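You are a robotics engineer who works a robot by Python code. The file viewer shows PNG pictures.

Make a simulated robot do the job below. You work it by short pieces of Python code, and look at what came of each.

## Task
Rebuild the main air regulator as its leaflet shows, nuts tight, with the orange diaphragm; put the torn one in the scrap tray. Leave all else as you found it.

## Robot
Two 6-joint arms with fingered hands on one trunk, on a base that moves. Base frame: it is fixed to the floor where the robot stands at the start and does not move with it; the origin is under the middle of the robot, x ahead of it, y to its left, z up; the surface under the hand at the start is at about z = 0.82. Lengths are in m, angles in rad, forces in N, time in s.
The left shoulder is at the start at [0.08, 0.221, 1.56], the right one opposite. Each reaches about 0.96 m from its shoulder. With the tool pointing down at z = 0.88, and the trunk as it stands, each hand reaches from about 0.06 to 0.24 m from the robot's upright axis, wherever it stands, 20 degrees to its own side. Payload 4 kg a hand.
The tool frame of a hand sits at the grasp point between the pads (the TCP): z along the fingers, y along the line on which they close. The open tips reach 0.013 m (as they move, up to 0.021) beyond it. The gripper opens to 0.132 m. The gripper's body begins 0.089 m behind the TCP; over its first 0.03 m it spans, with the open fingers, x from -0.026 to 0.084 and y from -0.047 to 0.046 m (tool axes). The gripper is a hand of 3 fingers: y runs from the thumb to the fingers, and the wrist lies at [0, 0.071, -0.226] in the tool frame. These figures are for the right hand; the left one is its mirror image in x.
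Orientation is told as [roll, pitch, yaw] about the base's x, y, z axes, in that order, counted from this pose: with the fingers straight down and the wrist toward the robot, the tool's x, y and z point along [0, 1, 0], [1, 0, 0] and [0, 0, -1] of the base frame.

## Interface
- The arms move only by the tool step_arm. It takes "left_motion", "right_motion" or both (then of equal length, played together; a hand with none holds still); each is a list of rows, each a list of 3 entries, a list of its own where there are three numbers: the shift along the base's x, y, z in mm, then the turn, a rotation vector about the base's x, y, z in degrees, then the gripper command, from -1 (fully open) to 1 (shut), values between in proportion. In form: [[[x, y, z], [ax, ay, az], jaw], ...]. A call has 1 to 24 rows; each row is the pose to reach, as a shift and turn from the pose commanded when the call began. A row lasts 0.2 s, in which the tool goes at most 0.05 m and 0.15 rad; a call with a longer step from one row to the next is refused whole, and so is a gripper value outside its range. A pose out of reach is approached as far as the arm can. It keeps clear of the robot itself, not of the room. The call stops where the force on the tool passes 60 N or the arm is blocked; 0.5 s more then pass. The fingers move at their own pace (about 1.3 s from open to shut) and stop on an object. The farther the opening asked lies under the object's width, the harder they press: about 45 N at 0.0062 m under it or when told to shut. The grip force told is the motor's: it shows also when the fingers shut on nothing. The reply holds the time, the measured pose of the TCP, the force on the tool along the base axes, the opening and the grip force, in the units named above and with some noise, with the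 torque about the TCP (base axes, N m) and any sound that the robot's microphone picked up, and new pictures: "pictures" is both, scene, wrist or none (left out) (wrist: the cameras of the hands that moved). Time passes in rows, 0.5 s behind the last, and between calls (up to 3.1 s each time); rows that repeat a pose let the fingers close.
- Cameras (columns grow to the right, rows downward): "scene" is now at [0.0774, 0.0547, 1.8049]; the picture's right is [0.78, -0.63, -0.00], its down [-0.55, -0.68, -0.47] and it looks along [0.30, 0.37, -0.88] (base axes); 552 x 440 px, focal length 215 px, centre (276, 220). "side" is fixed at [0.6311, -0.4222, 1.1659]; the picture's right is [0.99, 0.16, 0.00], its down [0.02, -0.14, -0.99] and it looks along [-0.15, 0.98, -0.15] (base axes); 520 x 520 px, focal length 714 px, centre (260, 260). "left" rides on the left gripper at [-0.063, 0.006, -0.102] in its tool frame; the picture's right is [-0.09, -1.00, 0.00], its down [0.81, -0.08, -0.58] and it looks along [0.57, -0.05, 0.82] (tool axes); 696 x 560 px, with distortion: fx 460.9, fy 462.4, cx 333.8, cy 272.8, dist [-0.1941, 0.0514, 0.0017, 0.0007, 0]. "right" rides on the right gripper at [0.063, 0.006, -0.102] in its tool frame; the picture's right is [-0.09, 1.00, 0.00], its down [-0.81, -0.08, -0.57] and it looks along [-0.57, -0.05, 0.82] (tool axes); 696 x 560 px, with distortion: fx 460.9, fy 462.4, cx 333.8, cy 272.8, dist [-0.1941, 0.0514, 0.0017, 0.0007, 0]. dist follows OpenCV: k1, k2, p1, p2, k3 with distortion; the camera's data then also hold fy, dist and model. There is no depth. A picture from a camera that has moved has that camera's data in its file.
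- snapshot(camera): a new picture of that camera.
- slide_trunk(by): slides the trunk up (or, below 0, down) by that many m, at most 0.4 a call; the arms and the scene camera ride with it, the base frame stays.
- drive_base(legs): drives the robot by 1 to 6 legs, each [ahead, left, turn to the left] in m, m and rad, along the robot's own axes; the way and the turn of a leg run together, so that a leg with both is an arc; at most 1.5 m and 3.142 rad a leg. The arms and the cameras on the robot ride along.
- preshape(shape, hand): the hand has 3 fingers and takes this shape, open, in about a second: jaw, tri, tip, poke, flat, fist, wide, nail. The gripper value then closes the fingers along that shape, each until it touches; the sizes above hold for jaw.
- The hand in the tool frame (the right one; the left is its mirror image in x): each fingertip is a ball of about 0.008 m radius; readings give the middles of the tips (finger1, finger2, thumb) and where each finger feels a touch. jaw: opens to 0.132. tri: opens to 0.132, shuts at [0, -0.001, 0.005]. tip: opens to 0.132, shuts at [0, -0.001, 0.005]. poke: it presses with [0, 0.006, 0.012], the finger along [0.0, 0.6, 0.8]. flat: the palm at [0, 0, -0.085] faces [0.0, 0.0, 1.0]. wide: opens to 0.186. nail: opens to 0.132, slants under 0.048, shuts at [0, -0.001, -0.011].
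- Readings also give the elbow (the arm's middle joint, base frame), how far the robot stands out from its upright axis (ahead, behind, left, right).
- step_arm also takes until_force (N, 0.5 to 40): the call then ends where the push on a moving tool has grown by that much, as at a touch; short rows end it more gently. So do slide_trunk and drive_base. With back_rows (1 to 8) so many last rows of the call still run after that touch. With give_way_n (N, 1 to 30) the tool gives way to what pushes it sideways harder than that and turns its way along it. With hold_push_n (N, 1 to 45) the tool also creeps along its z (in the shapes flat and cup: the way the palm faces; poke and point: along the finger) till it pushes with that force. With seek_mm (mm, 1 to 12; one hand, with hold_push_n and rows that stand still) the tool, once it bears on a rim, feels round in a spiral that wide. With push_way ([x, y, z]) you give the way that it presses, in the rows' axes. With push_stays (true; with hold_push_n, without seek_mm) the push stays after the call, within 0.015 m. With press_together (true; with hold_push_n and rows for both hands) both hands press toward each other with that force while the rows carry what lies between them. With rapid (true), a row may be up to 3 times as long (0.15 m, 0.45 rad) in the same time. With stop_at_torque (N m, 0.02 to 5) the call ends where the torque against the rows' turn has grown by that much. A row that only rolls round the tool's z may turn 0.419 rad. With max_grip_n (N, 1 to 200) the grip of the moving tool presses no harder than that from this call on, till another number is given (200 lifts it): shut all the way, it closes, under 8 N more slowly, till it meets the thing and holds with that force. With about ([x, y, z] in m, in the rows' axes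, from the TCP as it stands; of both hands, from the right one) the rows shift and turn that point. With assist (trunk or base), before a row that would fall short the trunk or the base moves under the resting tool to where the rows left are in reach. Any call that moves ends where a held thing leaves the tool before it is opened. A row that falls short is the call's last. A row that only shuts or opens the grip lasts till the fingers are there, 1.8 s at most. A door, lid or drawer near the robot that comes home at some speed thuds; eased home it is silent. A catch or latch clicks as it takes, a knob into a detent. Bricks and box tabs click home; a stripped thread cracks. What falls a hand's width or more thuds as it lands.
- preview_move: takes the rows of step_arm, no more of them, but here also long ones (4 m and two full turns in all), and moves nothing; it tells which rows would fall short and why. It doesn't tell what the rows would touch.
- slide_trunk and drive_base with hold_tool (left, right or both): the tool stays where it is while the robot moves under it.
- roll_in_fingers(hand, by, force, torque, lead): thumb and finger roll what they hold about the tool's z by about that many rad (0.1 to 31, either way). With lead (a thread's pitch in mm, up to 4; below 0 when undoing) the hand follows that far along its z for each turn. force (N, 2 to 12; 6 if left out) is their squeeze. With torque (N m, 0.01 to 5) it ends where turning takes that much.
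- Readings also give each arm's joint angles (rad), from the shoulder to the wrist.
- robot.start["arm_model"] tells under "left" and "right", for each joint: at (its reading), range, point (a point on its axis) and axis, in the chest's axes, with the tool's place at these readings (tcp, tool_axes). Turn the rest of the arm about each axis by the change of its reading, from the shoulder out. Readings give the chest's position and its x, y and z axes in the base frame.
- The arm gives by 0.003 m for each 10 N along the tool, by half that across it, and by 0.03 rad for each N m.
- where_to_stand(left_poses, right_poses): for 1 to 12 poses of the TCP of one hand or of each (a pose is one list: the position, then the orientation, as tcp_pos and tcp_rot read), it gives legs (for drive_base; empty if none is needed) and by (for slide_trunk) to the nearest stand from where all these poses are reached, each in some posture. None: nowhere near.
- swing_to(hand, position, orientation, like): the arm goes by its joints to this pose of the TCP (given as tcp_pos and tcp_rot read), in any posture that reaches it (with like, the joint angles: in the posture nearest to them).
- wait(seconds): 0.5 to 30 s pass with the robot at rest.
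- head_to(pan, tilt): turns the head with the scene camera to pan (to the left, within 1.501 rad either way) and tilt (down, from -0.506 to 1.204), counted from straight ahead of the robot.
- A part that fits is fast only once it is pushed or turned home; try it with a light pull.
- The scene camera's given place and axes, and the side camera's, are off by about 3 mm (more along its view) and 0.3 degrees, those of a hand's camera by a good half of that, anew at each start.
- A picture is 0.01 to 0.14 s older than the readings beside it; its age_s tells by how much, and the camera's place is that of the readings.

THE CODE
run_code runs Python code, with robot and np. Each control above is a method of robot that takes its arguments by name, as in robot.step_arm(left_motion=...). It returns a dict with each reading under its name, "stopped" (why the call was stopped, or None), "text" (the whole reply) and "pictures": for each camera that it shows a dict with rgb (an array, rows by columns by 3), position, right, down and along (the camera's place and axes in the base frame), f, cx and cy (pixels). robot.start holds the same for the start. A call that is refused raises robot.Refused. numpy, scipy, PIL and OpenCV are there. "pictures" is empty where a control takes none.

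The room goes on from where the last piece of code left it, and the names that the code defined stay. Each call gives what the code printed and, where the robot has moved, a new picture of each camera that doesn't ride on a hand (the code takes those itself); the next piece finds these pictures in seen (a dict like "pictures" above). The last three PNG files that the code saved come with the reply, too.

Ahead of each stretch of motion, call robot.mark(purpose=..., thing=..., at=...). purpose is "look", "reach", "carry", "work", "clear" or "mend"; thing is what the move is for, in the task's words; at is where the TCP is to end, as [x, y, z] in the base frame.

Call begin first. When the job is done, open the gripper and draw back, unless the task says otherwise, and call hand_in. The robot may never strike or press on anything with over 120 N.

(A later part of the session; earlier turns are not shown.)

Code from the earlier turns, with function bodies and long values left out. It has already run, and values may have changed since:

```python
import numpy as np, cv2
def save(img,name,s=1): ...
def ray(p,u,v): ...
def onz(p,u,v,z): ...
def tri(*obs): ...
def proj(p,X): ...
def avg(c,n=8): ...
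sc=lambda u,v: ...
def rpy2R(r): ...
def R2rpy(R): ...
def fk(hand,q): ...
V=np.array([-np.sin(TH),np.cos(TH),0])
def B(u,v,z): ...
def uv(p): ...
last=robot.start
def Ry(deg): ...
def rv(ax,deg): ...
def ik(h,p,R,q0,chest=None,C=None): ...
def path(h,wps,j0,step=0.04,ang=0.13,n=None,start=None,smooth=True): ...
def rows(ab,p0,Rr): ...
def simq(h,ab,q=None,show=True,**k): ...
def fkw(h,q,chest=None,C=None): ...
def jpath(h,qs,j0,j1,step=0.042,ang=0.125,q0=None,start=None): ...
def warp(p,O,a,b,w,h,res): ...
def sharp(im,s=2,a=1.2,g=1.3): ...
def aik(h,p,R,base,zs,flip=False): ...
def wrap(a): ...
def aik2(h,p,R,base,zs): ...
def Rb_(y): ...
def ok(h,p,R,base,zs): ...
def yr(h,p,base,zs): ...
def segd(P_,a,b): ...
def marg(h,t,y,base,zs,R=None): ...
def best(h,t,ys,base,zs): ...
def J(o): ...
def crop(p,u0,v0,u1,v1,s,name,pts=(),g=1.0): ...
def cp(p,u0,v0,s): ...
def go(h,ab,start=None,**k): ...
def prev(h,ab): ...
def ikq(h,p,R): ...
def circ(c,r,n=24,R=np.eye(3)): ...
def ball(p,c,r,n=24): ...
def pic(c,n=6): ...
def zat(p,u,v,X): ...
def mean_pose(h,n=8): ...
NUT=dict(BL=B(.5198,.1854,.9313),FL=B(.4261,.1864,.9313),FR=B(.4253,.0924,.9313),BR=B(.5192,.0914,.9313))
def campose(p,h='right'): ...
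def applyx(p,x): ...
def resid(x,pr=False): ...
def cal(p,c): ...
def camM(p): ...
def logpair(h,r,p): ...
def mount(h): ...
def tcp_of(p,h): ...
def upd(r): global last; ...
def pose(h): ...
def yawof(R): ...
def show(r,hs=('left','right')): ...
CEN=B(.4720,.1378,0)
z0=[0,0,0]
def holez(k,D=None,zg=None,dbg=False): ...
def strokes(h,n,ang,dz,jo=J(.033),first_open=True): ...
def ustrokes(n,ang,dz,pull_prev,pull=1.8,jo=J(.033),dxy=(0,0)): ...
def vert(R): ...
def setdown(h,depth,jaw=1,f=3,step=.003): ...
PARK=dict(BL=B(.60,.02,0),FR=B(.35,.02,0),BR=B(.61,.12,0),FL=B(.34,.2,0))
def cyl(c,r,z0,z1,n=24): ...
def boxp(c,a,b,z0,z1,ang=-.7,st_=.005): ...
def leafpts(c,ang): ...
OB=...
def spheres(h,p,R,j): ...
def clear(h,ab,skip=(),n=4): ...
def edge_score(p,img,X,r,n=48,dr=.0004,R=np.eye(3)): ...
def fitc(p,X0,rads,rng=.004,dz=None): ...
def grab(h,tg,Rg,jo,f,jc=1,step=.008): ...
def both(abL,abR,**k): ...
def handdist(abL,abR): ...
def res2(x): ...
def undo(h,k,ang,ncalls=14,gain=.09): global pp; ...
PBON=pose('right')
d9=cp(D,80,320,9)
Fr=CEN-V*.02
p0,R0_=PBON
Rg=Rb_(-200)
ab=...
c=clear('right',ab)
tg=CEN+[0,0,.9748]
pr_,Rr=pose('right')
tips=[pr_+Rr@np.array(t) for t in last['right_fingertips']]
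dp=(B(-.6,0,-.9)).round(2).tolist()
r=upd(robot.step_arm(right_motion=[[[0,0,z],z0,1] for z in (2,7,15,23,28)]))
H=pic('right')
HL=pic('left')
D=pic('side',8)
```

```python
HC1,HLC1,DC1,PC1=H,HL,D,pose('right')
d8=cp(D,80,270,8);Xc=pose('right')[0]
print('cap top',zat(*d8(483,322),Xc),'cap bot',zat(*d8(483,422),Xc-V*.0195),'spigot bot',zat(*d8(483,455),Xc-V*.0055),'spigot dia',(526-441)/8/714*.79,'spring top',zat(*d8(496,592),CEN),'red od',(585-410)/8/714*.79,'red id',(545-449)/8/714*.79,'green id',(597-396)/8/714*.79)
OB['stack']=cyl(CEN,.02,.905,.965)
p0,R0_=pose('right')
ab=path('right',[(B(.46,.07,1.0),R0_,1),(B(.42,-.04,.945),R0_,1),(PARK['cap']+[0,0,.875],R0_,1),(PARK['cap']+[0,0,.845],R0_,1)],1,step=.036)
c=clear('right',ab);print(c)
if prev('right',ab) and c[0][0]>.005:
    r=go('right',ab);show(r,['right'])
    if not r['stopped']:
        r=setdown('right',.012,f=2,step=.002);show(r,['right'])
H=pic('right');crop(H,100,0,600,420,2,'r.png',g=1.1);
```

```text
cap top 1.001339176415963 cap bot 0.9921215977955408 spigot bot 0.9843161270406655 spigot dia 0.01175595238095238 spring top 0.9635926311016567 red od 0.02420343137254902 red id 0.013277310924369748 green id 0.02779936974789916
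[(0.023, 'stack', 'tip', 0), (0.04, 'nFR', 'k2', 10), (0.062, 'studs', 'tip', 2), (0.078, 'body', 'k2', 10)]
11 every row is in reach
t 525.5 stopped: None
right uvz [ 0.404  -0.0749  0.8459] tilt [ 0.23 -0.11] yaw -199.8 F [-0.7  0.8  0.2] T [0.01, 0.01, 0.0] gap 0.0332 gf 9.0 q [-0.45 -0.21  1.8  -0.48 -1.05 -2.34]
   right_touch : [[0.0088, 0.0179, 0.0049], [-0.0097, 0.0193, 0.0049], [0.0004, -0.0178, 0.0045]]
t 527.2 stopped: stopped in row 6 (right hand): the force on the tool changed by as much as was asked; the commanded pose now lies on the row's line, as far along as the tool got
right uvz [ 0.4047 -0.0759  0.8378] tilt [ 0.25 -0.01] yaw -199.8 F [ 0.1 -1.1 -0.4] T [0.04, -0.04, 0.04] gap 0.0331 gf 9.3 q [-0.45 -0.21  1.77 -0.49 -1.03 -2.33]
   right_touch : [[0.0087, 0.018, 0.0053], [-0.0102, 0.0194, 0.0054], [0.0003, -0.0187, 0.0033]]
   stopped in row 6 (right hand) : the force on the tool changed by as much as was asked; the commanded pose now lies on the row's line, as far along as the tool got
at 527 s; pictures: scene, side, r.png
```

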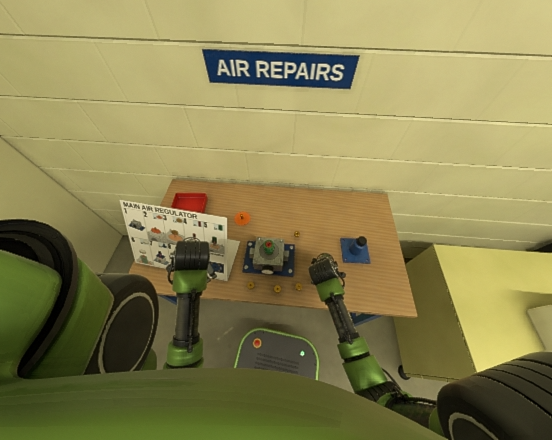

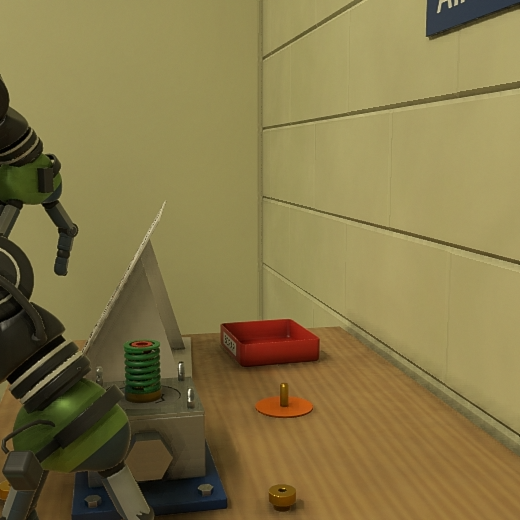

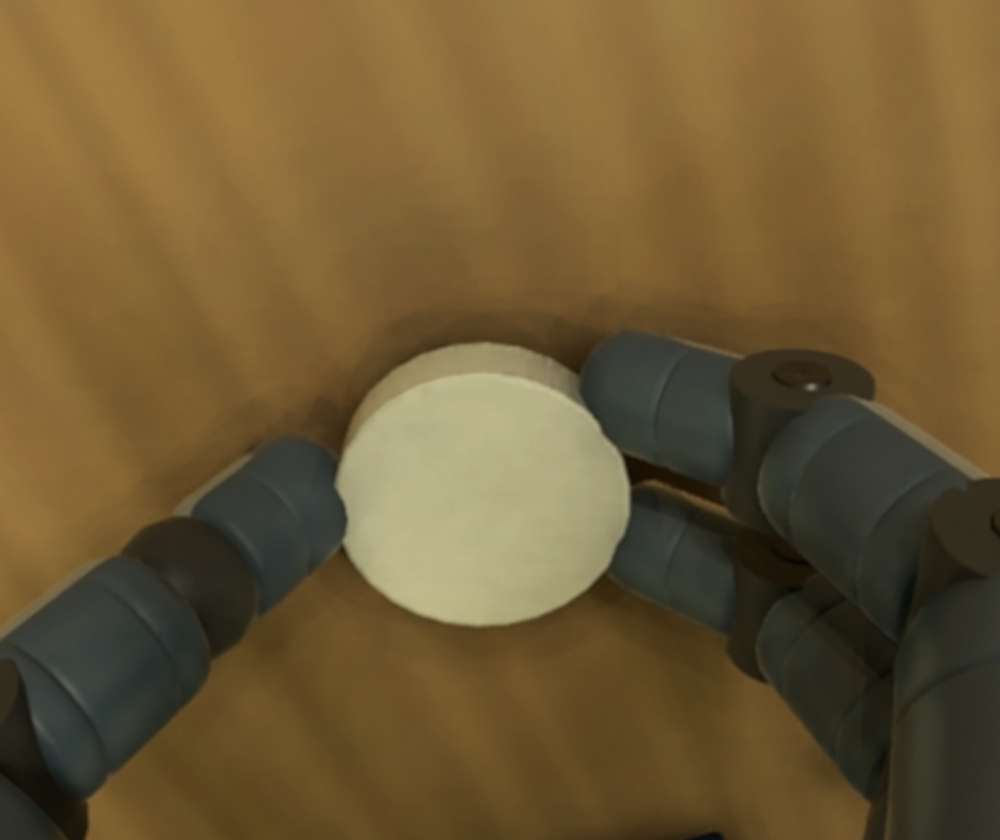

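```python
PCAP=pose('right');HCAP=H;p0,R0_=PCAP
OB['cap']=cyl(p0,.0197,.828,.837)
r=go('right',[(p0,R0_,J(.054)),(p0+[0,0,.01],R0_,J(.054)),(p0+[0,0,.03],R0_,J(.054))])
H=pic('right');X,sc_=fitc(H,p0*[1,1,0]+[0,0,.837],[.0195]);PARK['cap']=X;print(uv(X),sc_);crop(H,100,0,600,420,2,'r0.png',[circ(X,.0195)],g=1.1)
tg=CEN+[0,0,.954];Rg=Rb_(-200)
ab=path('right',[(B(.42,-.04,.94),Rg,J(.056)),(tg+Rg[:,0]*.075+[0,0,.02],Rg,J(.062)),(tg+Rg[:,0]*.035+[0,0,.006],Rg,J(.062)),(tg,Rg,J(.058))],J(.054),step=.033)
c=clear('right',ab);print(c)
if prev('right',ab) and c[0][0]>.004:
    robot.mark(purpose='reach',thing='green spring',at=tg.tolist())
    r=go('right',ab);show(r,['right'])
    H=pic('right');X,sc_=fitc(H,CEN+[0,0,.9638],[.0138,.012,.0066]);print(uv(X),sc_,pose('right')[1].T@(X-pose('right')[0]))
    crop(H,100,0,600,420,2.4,'r.png',[circ(X,.0138),circ(X,.012),circ(X,.0066,12),circ(X,.02)],g=1.1);
```

```text
[ 0.4038 -0.073   0.837 ] 9.836252362217579
[(0.009, 'stack', 'tip', 10), (0.024, 'studs', 'tip', 8), (0.036, 'body', 'tip', 10), (0.036, 'cap', 'tip', 0)]
11 every row is in reach
t 532.2 stopped: None
right uvz [0.4725 0.136  0.956 ] tilt [-0.27 -0.26] yaw -199.8 F [0.8 0.  0.2] T [0.01, 0.01, 0.01] gap 0.0578 gf 0.1 q [-0.84  0.25  1.6  -0.6  -1.48 -2.14]
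[0.4727 0.1363 0.9638] 19.84459797712581 [-0.0003 -0.     -0.0078]
at 532 s; pictures: scene, side, r0.png, r.png
```

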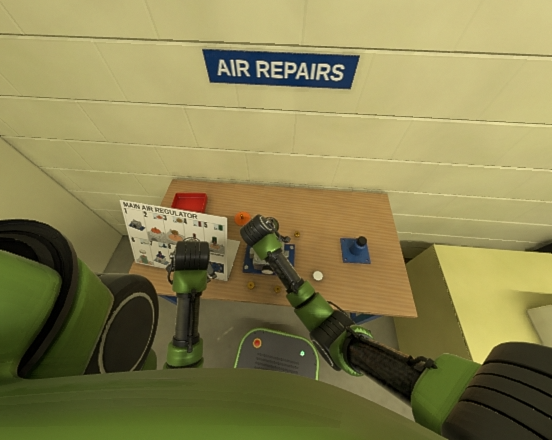

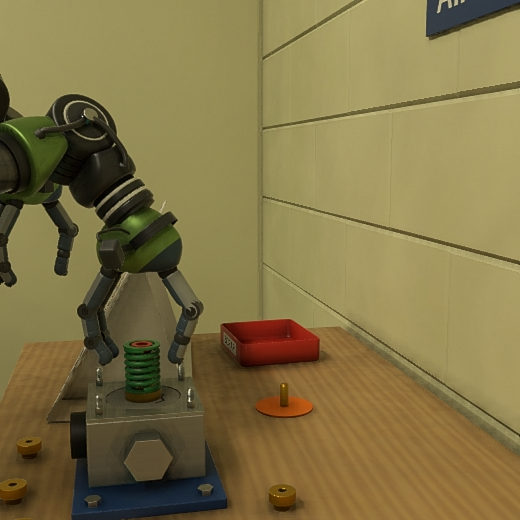

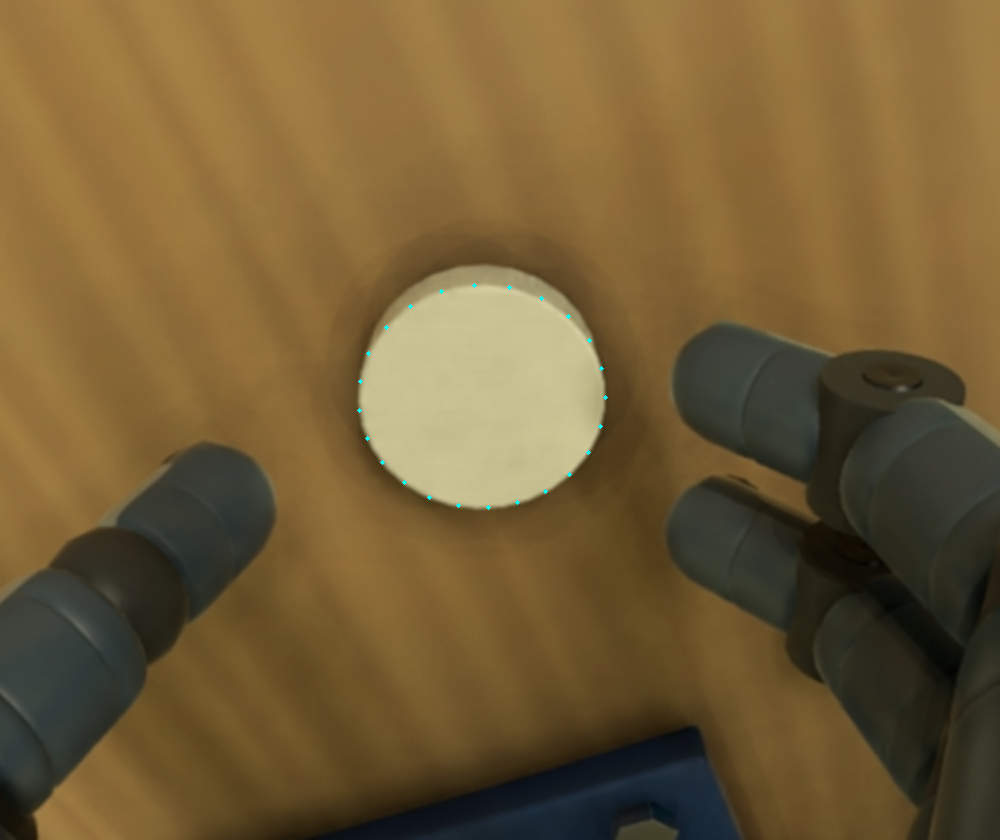

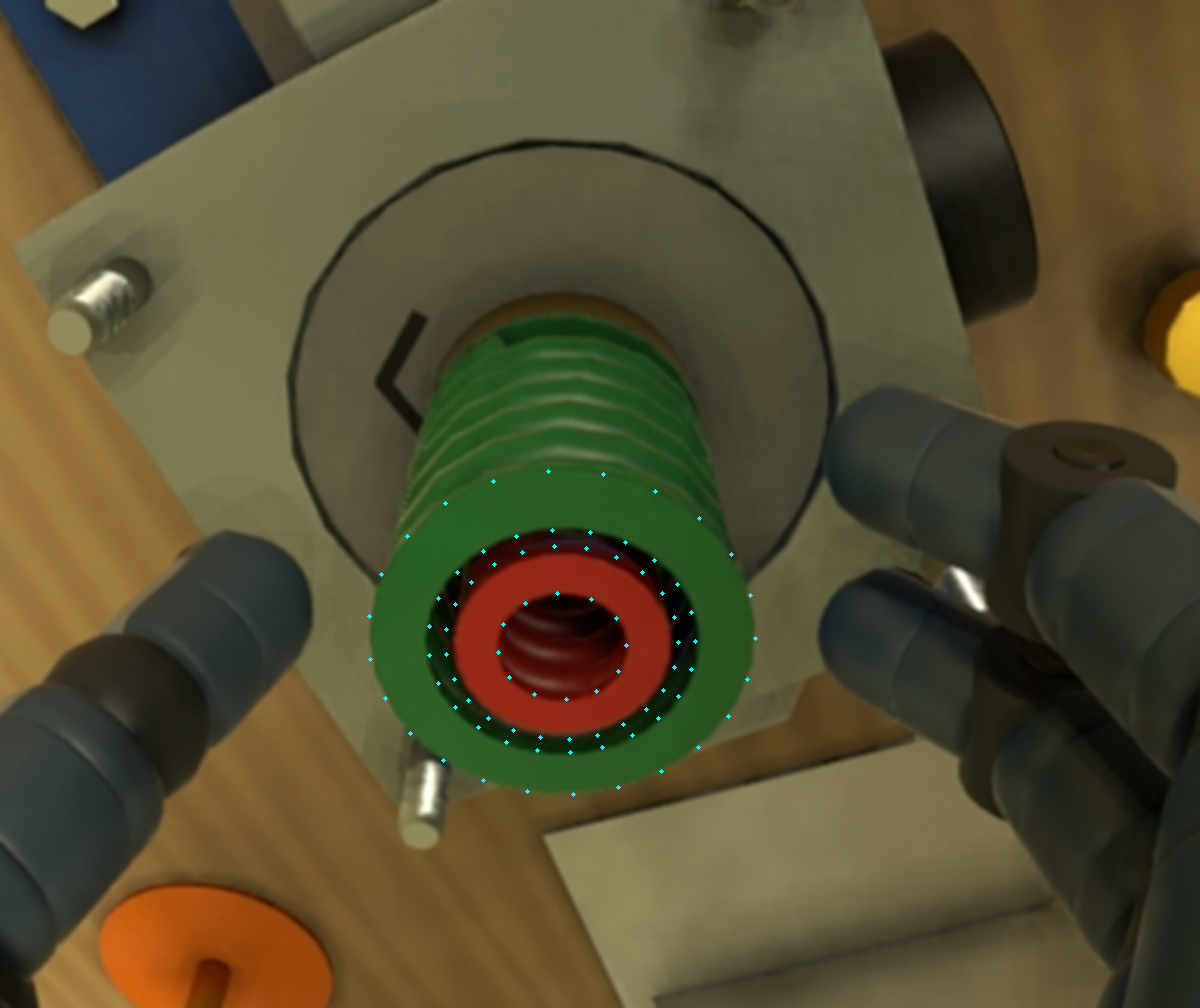

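```python
r=upd(robot.step_arm(right_motion=[[z0,z0,1]],max_grip_n=10));show(r,['right'])
PG0=pose('right');HG0=pic('right')
PARK['green']=B(.515,-.05,0)
robot.mark(purpose='carry',thing='green spring',at=(PARK['green']+[0,0,.862]).tolist())
r=upd(robot.step_arm(right_motion=[[[0,0,z],z0,1] for z in (2,7,15,25,36,47,57,63)]));show(r,['right'])
H=pic('right');HL=pic('left');D=pic('side',8)
crop(H,100,0,600,420,2,'r.png',g=1.1);crop(HL,100,280,420,560,3,'l.png',g=1.4);crop(D,80,260,210,410,7,'d.png',g=1.3);
```

```text
t 534.7 stopped: None
right uvz [0.4705 0.1362 0.9576] tilt [-0.3  -0.22] yaw -199.8 F [-0.1 -1.3  0.1] T [0.0, -0.02, 0.03] gap 0.0332 gf 9.1 q [-0.84  0.25  1.6  -0.6  -1.49 -2.14]
   left_mean force : [0.09, 0.06, 0.03]
   right_mean force : [-0.04, -0.04, -0.06]
   right_touch : [[0.0094, 0.016, 0.0052], [-0.0101, 0.0177, 0.0051], [-0.002, -0.0199, 0.005]]
t 536.8 stopped: None
right uvz [0.473  0.1373 1.0178] tilt [-0.31 -0.25] yaw -200.3 F [-0.1 -0.2 -0.3] T [0.0, 0.01, 0.0] gap 0.0328 gf 9.9 q [-0.84  0.3   1.72 -0.6  -1.63 -2.23]
   right_touch : [[0.0082, 0.015, 0.0045], [-0.0102, 0.0169, 0.0061], [-0.0017, -0.0192, 0.0037]]
at 537 s; pictures: scene, side, r.png, l.png, d.png
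```

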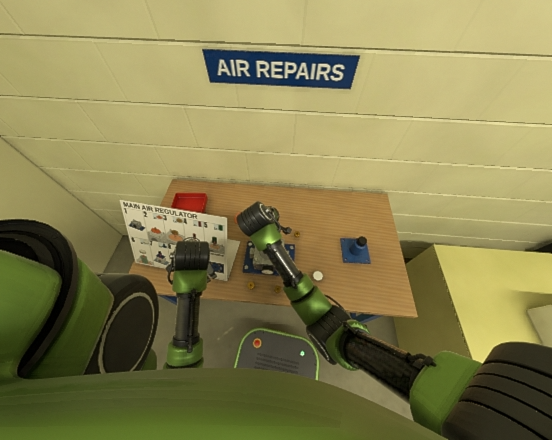

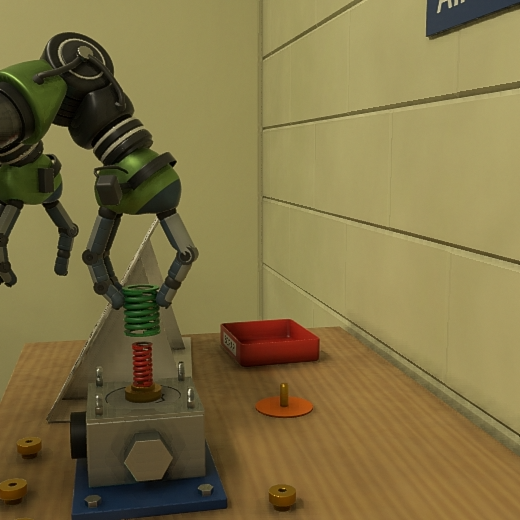

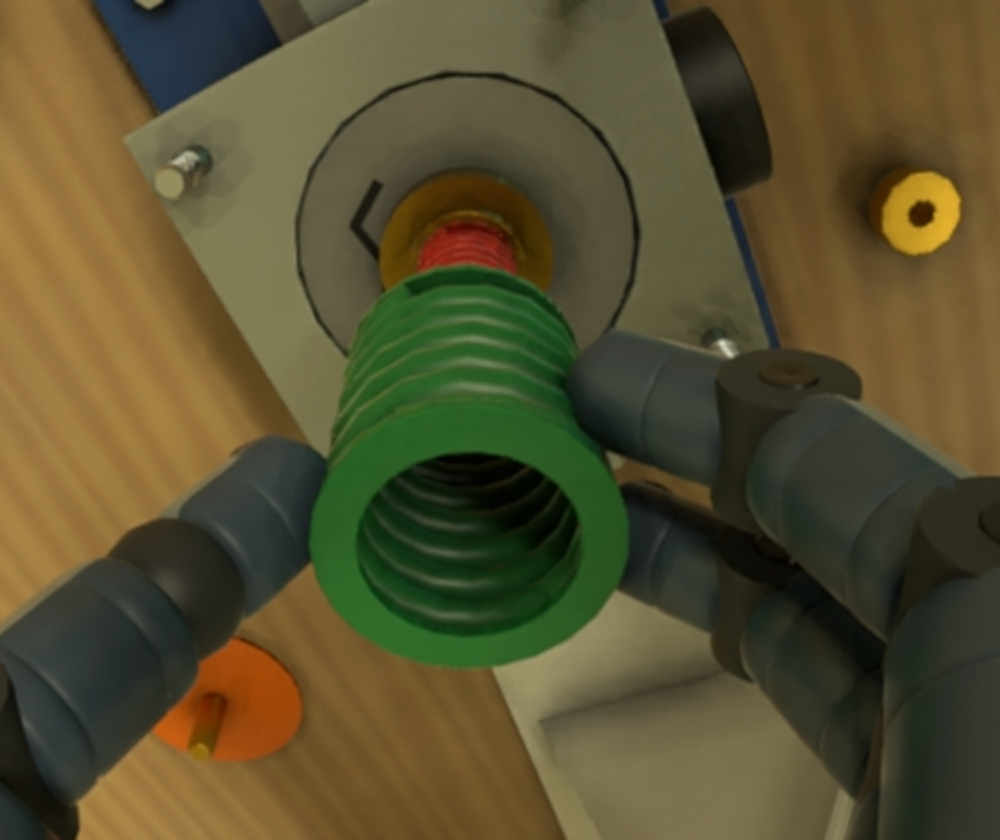

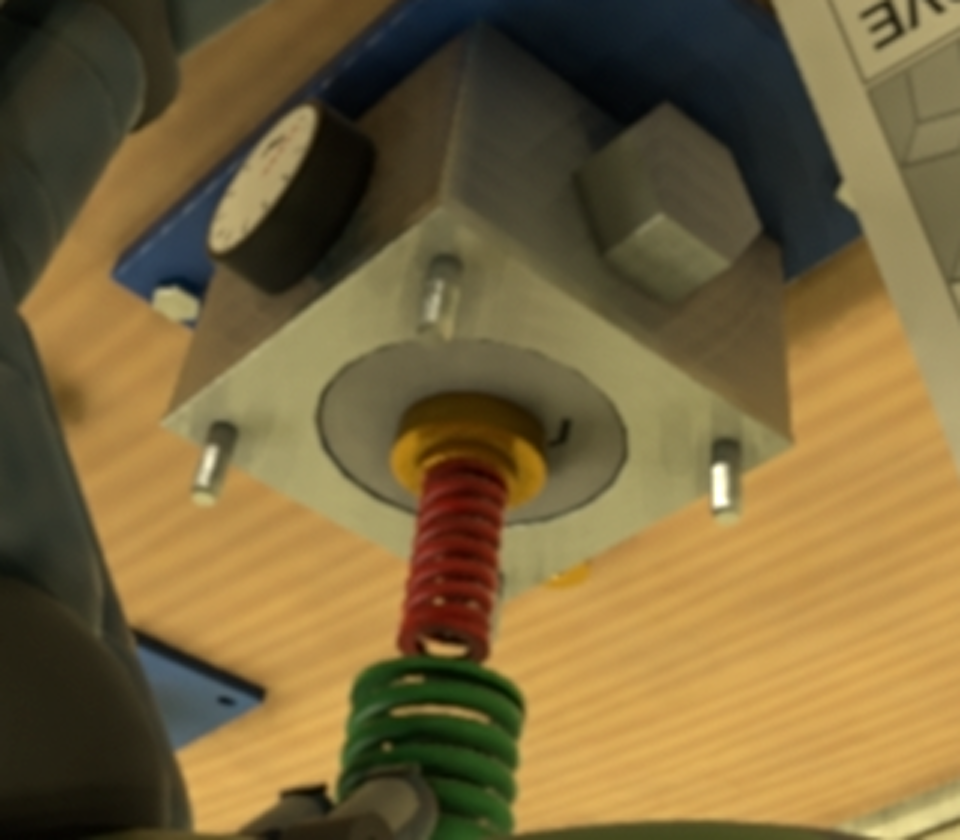

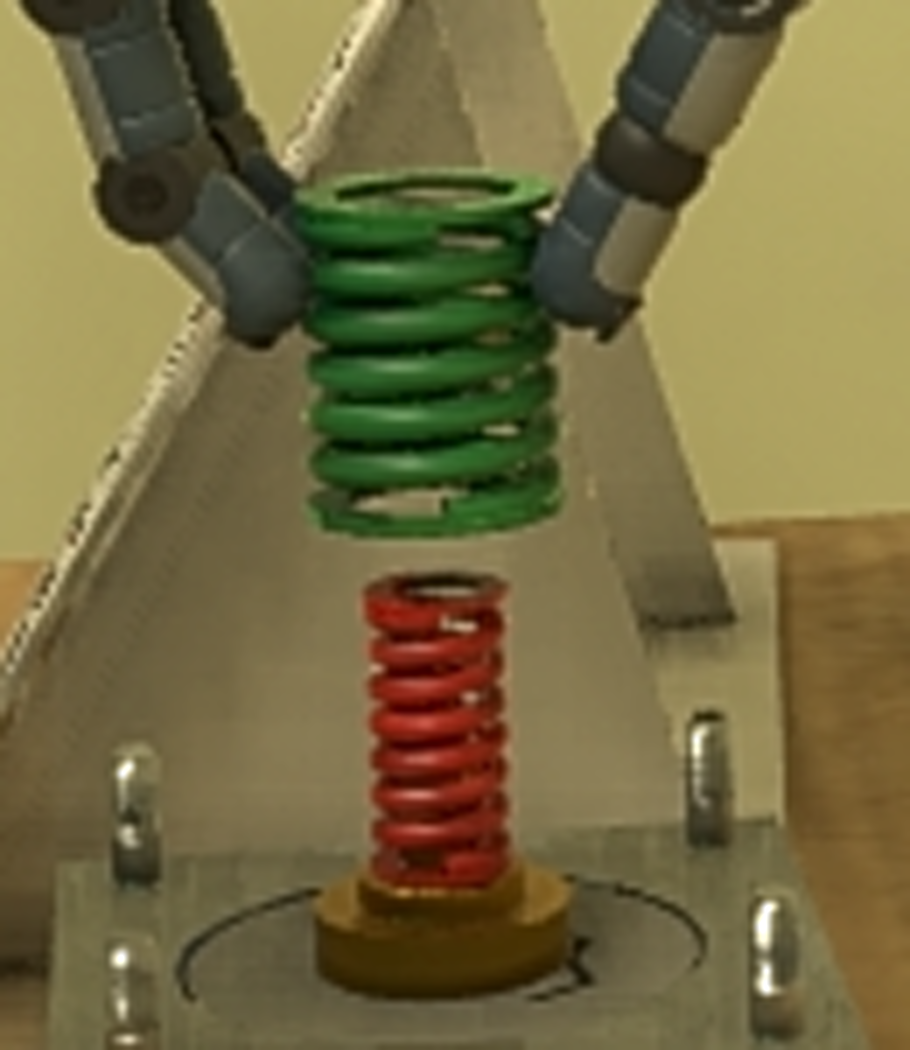

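```python
HG1,HLG1,DG1,PG1=H,HL,D,pose('right')
OB['stack']=np.vstack([cyl(CEN,.02,.905,.914),cyl(CEN,.0115,.914,.964)])
p0,R0_=pose('right')
ab=path('right',[(B(.48,.08,1.018),R0_,1),(B(.505,-.015,.965),R0_,1),(PARK['green']+[0,0,.90],R0_,1),(PARK['green']+[0,0,.869],R0_,1)],1,step=.036)
c=clear('right',ab);print(c)
if prev('right',ab) and c[0][0]>.005:
    r=go('right',ab);show(r,['right'])
    if not r['stopped']:
        r=setdown('right',.012,f=2,step=.002);show(r,['right'])
        PGR=pose('right');p0,R0_=PGR
        if r['stopped'] and abs(p0[2]-.8625)<.003:
            OB['green']=cyl(p0,.02,.82,.87)
            r=go('right',[(p0,R0_,J(.054)),(p0+[0,0,.012],R0_,J(.054)),(p0+[0,0,.035],R0_,J(.054))])
            H=pic('right');X,sc_=fitc(H,p0*[1,1,0]+[0,0,.8703],[.014,.0197]);PARK['green']=X;print(uv(X),sc_);crop(H,100,0,600,420,2,'r0.png',[circ(X,.0197),circ(X,.014)],g=1.1)
            tg=CEN+[0,0,.957];Rg=Rb_(-200)
            ab=path('right',[(B(.495,-.005,.955),Rg,J(.048)),(tg+Rg[:,0]*.07+[0,0,.016],Rg,J(.045)),(tg+Rg[:,0]*.03+[0,0,.004],Rg,J(.045)),(tg,Rg,J(.038))],J(.054),step=.03)
            c=clear('right',ab);print(c)
            if prev('right',ab) and c[0][0]>.004:
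                robot.mark(purpose='reach',thing='red spring',at=tg.tolist())
                r=go('right',ab);show(r,['right'])
                H=pic('right');X,sc_=fitc(H,CEN+[0,0,.9638],[.0112,.0066]);print(uv(X),sc_,pose('right')[1].T@(X-pose('right')[0]))
                crop(H,100,0,600,420,2.4,'r.png',[circ(X,.0112),circ(X,.0066,12)],g=1.1);
```

```text
[(0.041, 'stack', 'tip', 0), (0.061, 'body', 'tip', 9), (0.064, 'cap', 'k2', 9), (0.08, 'studs', 'tip', 4)]
10 every row is in reach
t 539.4 stopped: None
right uvz [ 0.5151 -0.0508  0.8701] tilt [-0.4  -0.23] yaw -200.3 F [-0.2  0.3 -1.3] T [0.04, -0.02, 0.01] gap 0.0328 gf 9.7 q [-0.42  0.09  1.55 -0.46 -1.1  -2.4 ]
   right_touch : [[0.0093, 0.0157, 0.0039], [-0.01, 0.017, 0.0052], [-0.0021, -0.0201, 0.0039]]
t 541.1 stopped: stopped in row 6 (right hand): the force on the tool changed by as much as was asked; the commanded pose now lies on the row's line, as far along as the tool got
right uvz [ 0.5144 -0.0511  0.8626] tilt [-0.32 -0.22] yaw -200.2 F [-0.5 -0.2  0.1] T [0.0, 0.01, 0.01] gap 0.0329 gf 9.8 q [-0.42  0.09  1.53 -0.46 -1.09 -2.39]
   right_touch : [[0.009, 0.0154, 0.0054], [-0.0102, 0.0168, 0.0049], [-0.0019, -0.0196, 0.0044]]
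   stopped in row 6 (right hand) : the force on the tool changed by as much as was asked; the commanded pose now lies on the row's line, as far along as the tool got
[ 0.5167 -0.0499  0.8703] 10.388987954454905
[(0.007, 'stack', 'tip', 9), (0.024, 'studs', 'tip', 7), (0.031, 'green', 'tip', 0), (0.039, 'body', 'tip', 9)]
10 every row is in reach
t 545.9 stopped: None
right uvz [0.4708 0.1377 0.9551] tilt [0.11 0.36] yaw -199.7 F [1.  0.  0.2] T [-0.03, 0.01, 0.02] gap 0.0385 gf 0.1 q [-0.85  0.24  1.6  -0.6  -1.48 -2.13]
[0.4734 0.1367 0.9638] 13.661762002552777 [ 0.     -0.0028 -0.0087]
at 546 s; pictures: scene, side, r0.png, r.png
```

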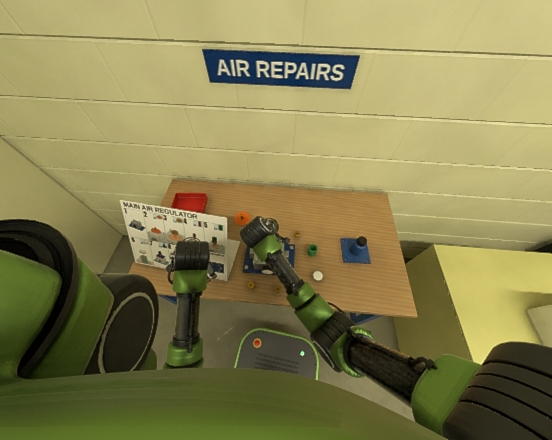

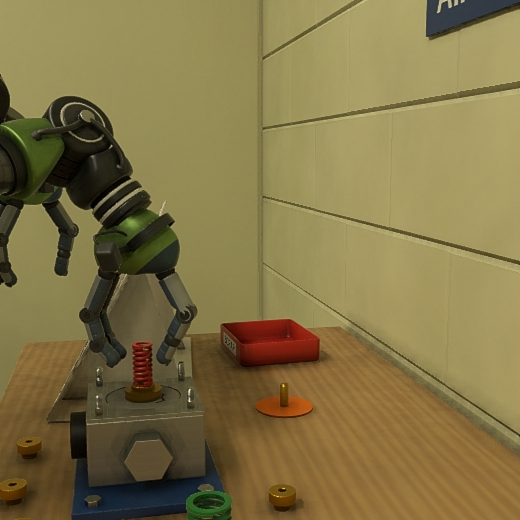

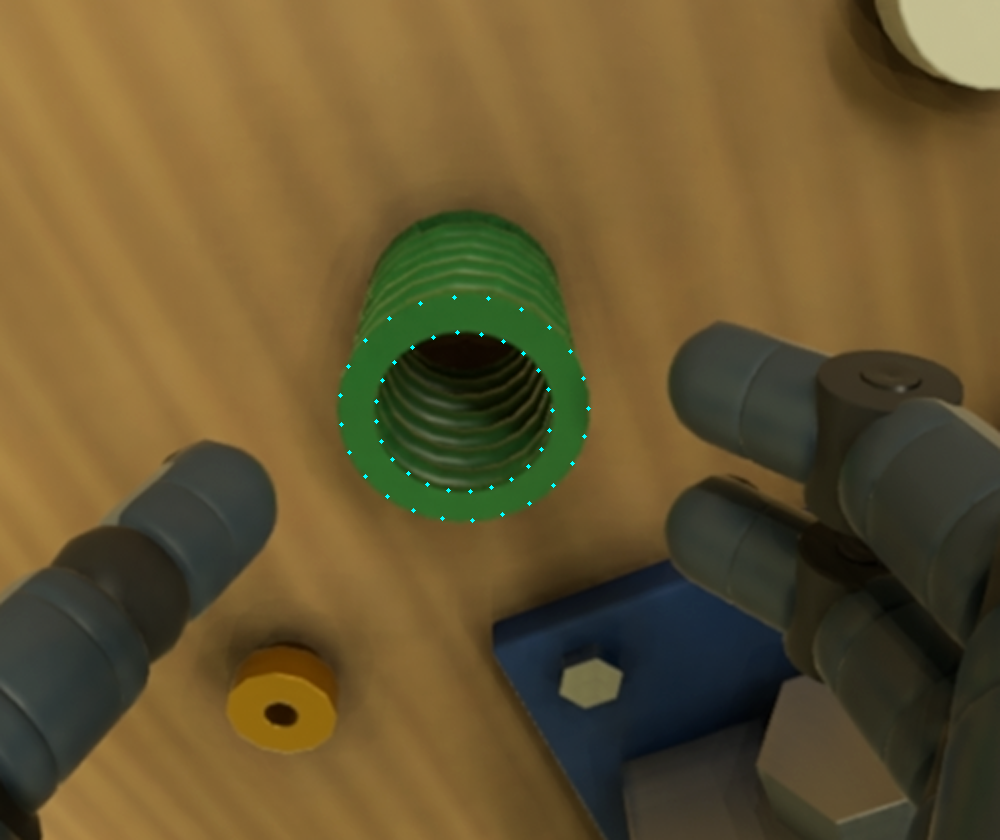

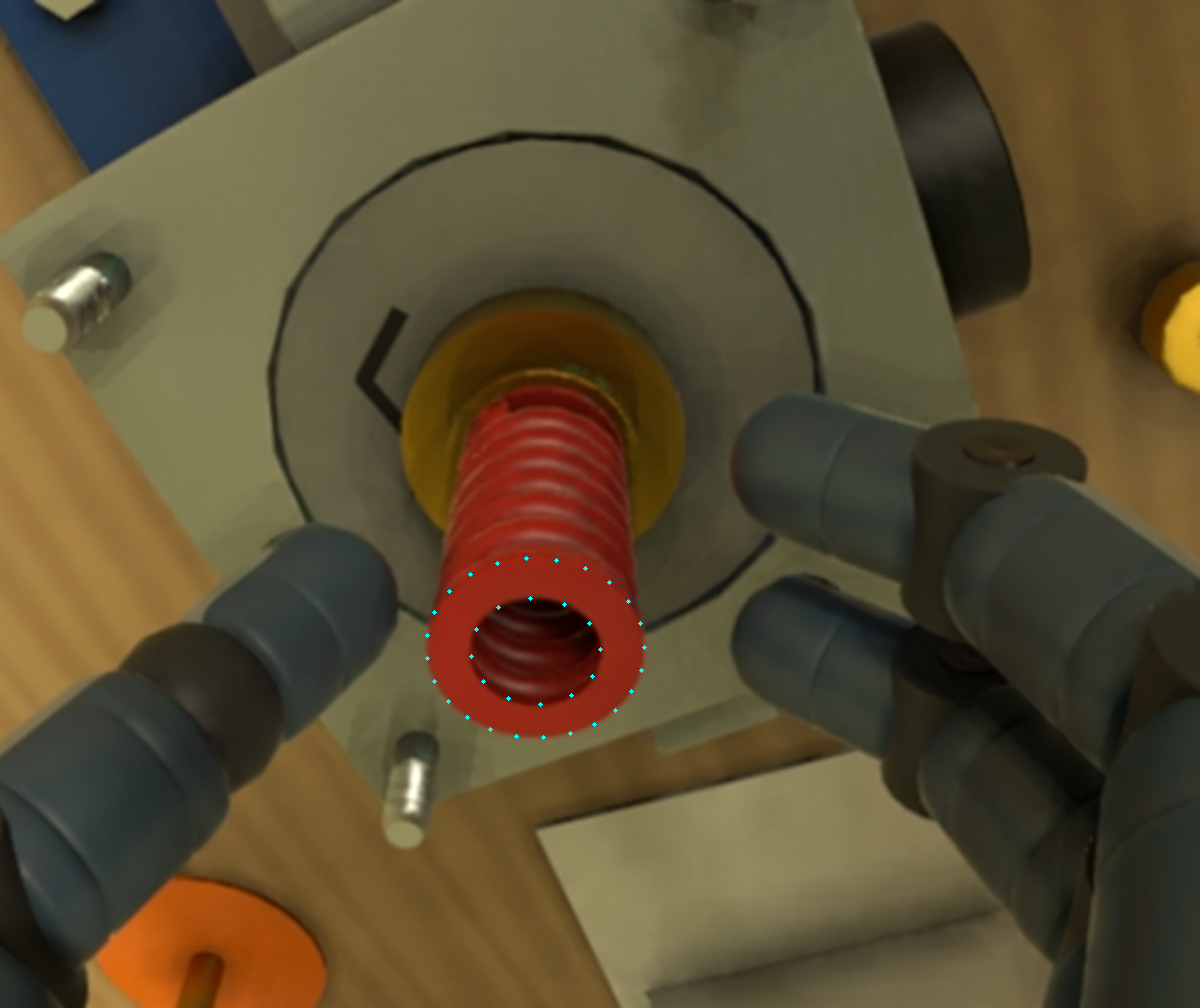

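```python
def centre_grip(h,X,f,jo,yoff=.0008,z=None,gain=1.0):
    p0,R0_=pose(h);t=X-yoff*R0_[:,1];t[2]=p0[2] if z is None else z
    dp=((t-p0)*1000*gain).round(2).tolist()
    return upd(robot.step_arm(**{h+'_motion':[[dp,z0,jo],[dp,z0,jo],[dp,z0,1]]},max_grip_n=f))
r=centre_grip('right',X,9,J(.03));show(r,['right'])
PR0=pose('right');HR0=pic('right')
PARK['red']=B(.485,-.13,0)
robot.mark(purpose='carry',thing='red spring',at=(PARK['red']+[0,0,.857]).tolist())
r=upd(robot.step_arm(right_motion=[[[0,0,z],z0,1] for z in (2,7,15,24,31)]));show(r,['right'])
H=pic('right');HL=pic('left');D=pic('side',8)
crop(H,100,0,600,420,2,'r.png',g=1.1);crop(HL,100,280,420,560,3,'l.png',g=1.4);crop(D,80,280,210,420,8,'d.png',g=1.3);
```

```text
t 548.0 stopped: None
right uvz [0.4725 0.1368 0.955 ] tilt [-0.    0.27] yaw -199.8 F [ 1.1 -1.1 -0.5] T [-0.03, 0.01, -0.02] gap 0.0133 gf 9.1 q [-0.84  0.25  1.6  -0.6  -1.47 -2.13]
   left_mean force : [-0.01, -0.07, -0.04]
   right_mean force : [0.04, -0.02, 0.21]
   right_touch : [[0.0072, 0.0107, 0.0054], [-0.0066, 0.012, 0.0043], [-0.0014, -0.0092, 0.0046]]
t 549.6 stopped: None
right uvz [0.4744 0.1348 0.9855] tilt [0.05 0.24] yaw -199.8 F [ 1.4 -0.   0.5] T [-0.01, -0.02, 0.03] gap 0.0139 gf 8.8 q [-0.84  0.26  1.67 -0.59 -1.54 -2.18]
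   right_touch : [[0.0068, 0.0112, 0.005], [-0.0067, 0.0112, 0.005], [-0.0013, -0.0081, 0.0034]]
at 550 s; pictures: scene, side, r.png, l.png, d.png
```

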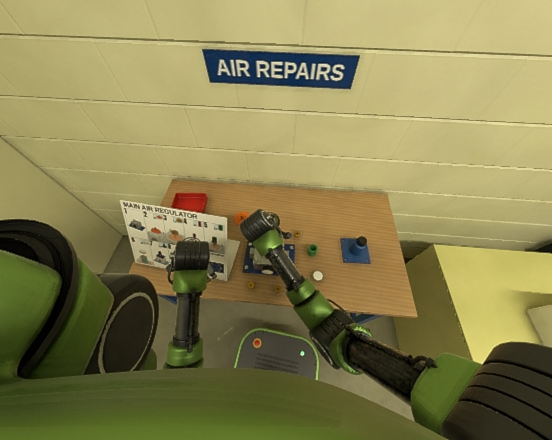

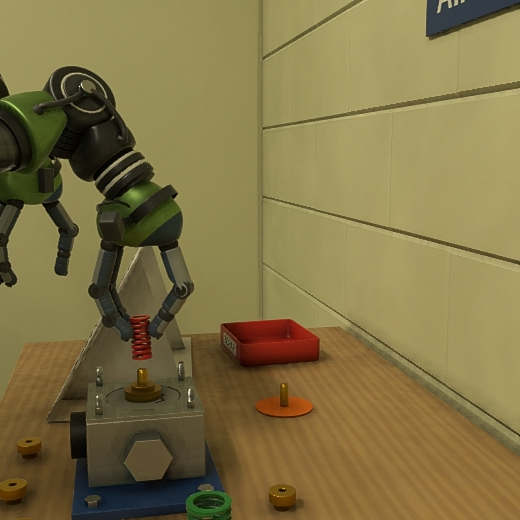

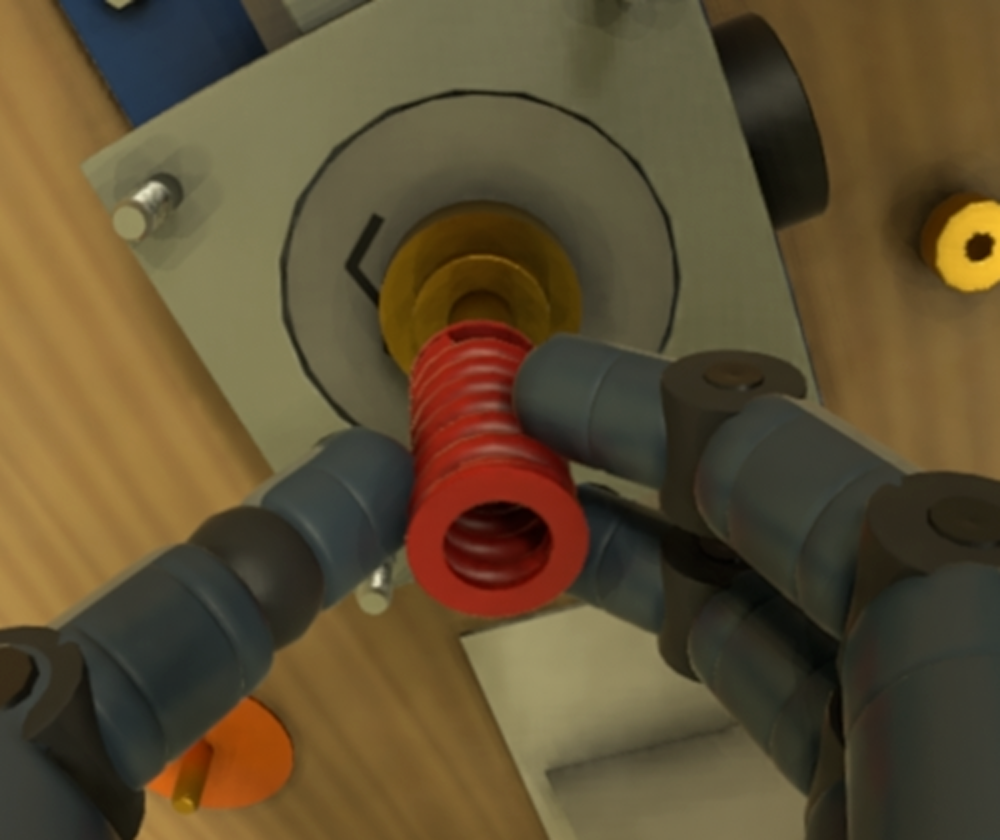

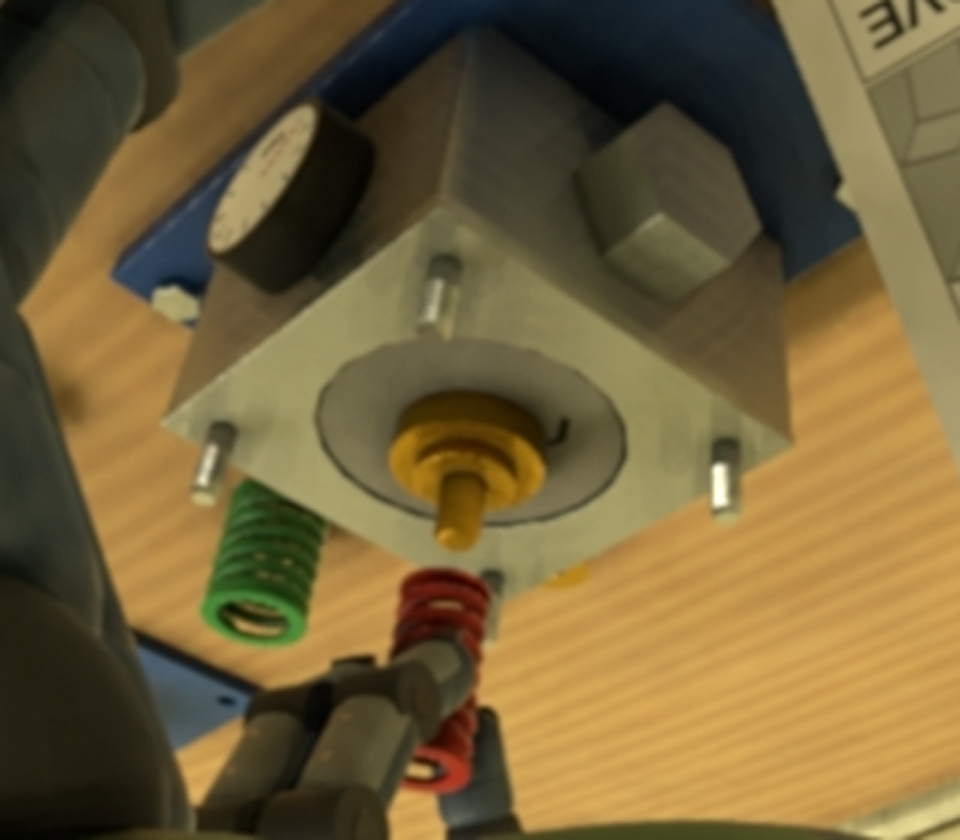

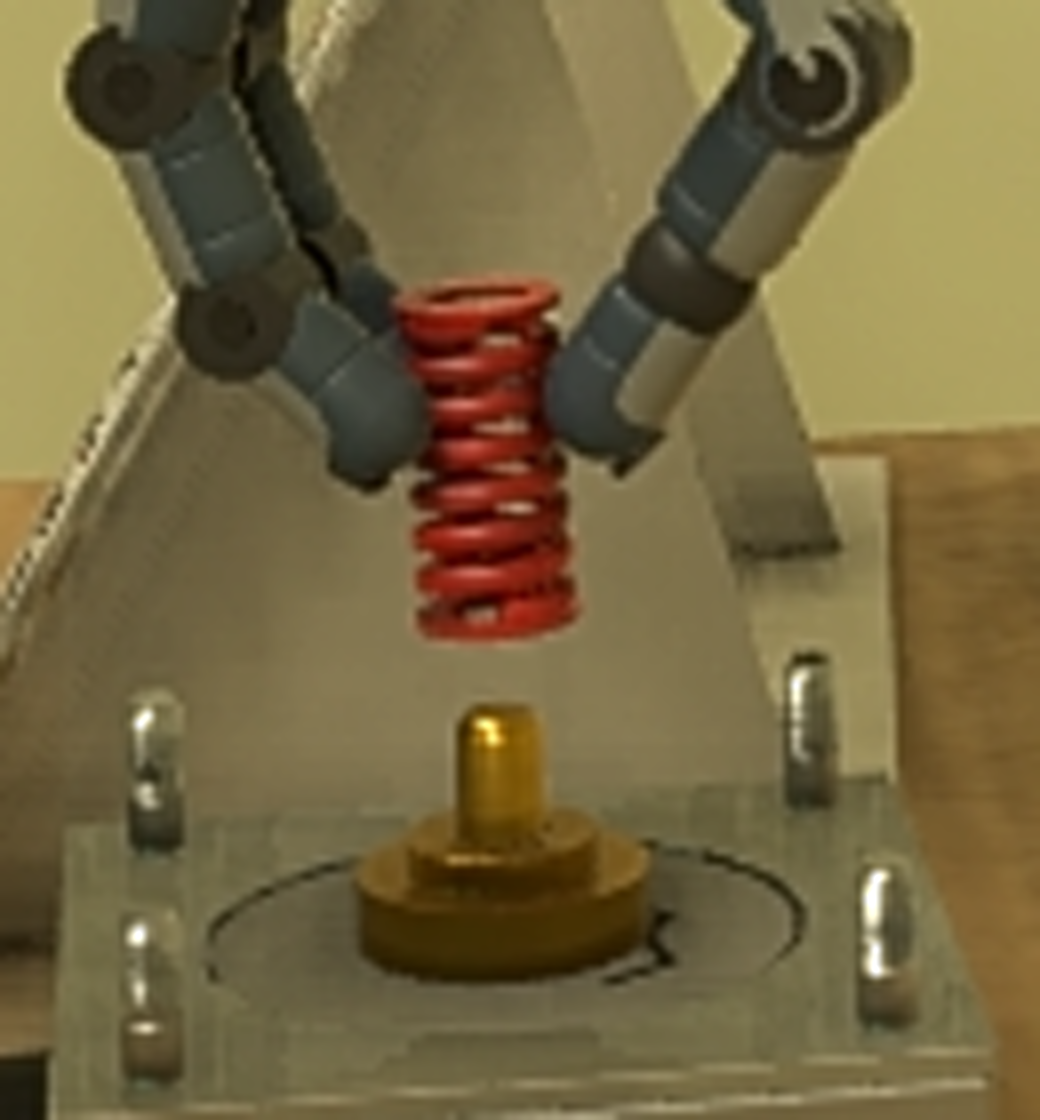

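```python
HR1,HLR1,DR1,PR1=H,HL,D,pose('right')
d8=cp(D,80,280,8);print('stem top',zat(*d8(501,712),CEN),'boss top',zat(*d8(503,866),CEN-V*.013),'rim top',zat(*d8(503,912),CEN-V*.02),'rim bot',zat(*d8(503,982),CEN-V*.02),'spring bot',zat(*d8(498,640),CEN-V*.011))
OB['stack']=np.vstack([cyl(CEN,.02,.905,.914),cyl(CEN,.013,.914,.919),cyl(CEN,.006,.914,.938)])
p0,R0_=pose('right')
ab=path('right',[(B(.475,.07,.99),R0_,1),(B(.475,-.06,.96),R0_,1),(PARK['red']+B(0,.003,.905),R0_,1),(PARK['red']+[0,0,.864],R0_,1)],1,step=.036)
c=clear('right',ab);print(c)
if prev('right',ab) and c[0][0]>.005:
    r=go('right',ab);show(r,['right'])
    if not r['stopped']:
        r=setdown('right',.012,f=2,step=.002);show(r,['right'])
        PRD=pose('right');p0,R0_=PRD
        if r['stopped'] and abs(p0[2]-.857)<.003:
            OB['red']=cyl(p0,.0115,.82,.866)
            r=go('right',[(p0,R0_,J(.04)),(p0+[0,0,.012],R0_,J(.04)),(p0+[0,0,.035],R0_,J(.04))])
            H=pic('right');X,sc_=fitc(H,p0*[1,1,0]+[0,0,.8653],[.0112,.0066]);PARK['red']=X;print(uv(X),sc_);crop(H,100,0,600,420,2,'r0.png',[circ(X,.0112),circ(X,.0066)],g=1.1)
            tg=CEN+[0,0,.934];Rg=Rb_(-185)
            ab=path('right',[(B(.478,-.07,.945),Rb_(-197),J(.05)),(tg+Rg[:,0]*.07+[0,0,.022],Rb_(-187),J(.055)),(tg+Rg[:,0]*.02+[0,0,.012],Rg,J(.055)),(tg,Rg,J(.052))],J(.04),step=.033)
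            c=clear('right',ab);print(c)
            if prev('right',ab) and c[0][0]>.004:
                robot.mark(purpose='reach',thing='brass spring seat',at=(CEN+[0,0,.918]).tolist())
                r=go('right',ab);show(r,['right'])
                H=pic('right');X,sc_=fitc(H,CEN+[0,0,.914],[.0197,.013],dz=[0,.005]);print(uv(X),sc_,pose('right')[1].T@(X-pose('right')[0]))
                crop(H,100,0,600,420,2.4,'r.png',[circ(X,.0197),circ(X+[0,0,.005],.013,12)],g=1.1);
```

```text
stem top 0.9354909715647343 boss top 0.9179534175205448 rim top 0.9138848856558592 rim bot 0.9041499388761103 spring bot 0.9488206060128022
[(0.037, 'stack', 'tip', 0), (0.046, 'green', 'tip', 9), (0.047, 'cap', 'k2', 10), (0.053, 'bon', 'tip', 10)]
11 every row is in reach
t 553.0 stopped: None
right uvz [ 0.484  -0.1272  0.8632] tilt [0.2  0.27] yaw -199.8 F [ 0.3 -0.3 -1.1] T [0.0, 0.01, -0.01] gap 0.0144 gf 9.1 q [-0.24 -0.04  1.68 -0.34 -1.02 -2.59]
   right_touch : [[0.0072, 0.0111, 0.0047], [-0.0074, 0.0116, 0.0054], [-0.0009, -0.0091, 0.0045]]
t 554.9 stopped: stopped in row 6 (right hand): the force on the tool changed by as much as was asked; the commanded pose now lies on the row's line, as far along as the tool got
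right uvz [ 0.4859 -0.1268  0.8552] tilt [0.29 0.19] yaw -199.9 F [0.1 0.1 1. ] T [0.01, 0.01, -0.01] gap 0.0147 gf 8.8 q [-0.24 -0.04  1.66 -0.35 -1.   -2.58]
   right_touch : [[0.0077, 0.0112, 0.0035], [-0.0067, 0.0111, 0.0051], [-0.0016, -0.0089, 0.0041]]
   stopped in row 6 (right hand) : the force on the tool changed by as much as was asked; the commanded pose now lies on the row's line, as far along as the tool got
[ 0.4844 -0.126   0.8653] 11.780075809782087
[(0.012, 'studs', 'tip', 8), (0.013, 'stack', 'tip', 10), (0.016, 'body', 'tip', 10), (0.027, 'red', 'tip', 0)]
11 every row is in reach
t 559.8 stopped: None
right uvz [0.4735 0.1397 0.9351] tilt [-0.27 -0.1 ] yaw -185.4 F [-0.2  0.2 -0.1] T [0.03, 0.03, -0.01] gap 0.0516 gf 0.0 q [-0.82  0.21  1.58 -0.5  -1.3  -2.34]
[0.472 0.137 0.914] 9.05098291499231 [0.0028 0.0011 0.0211]
at 560 s; pictures: scene, side, r0.png, r.png
```

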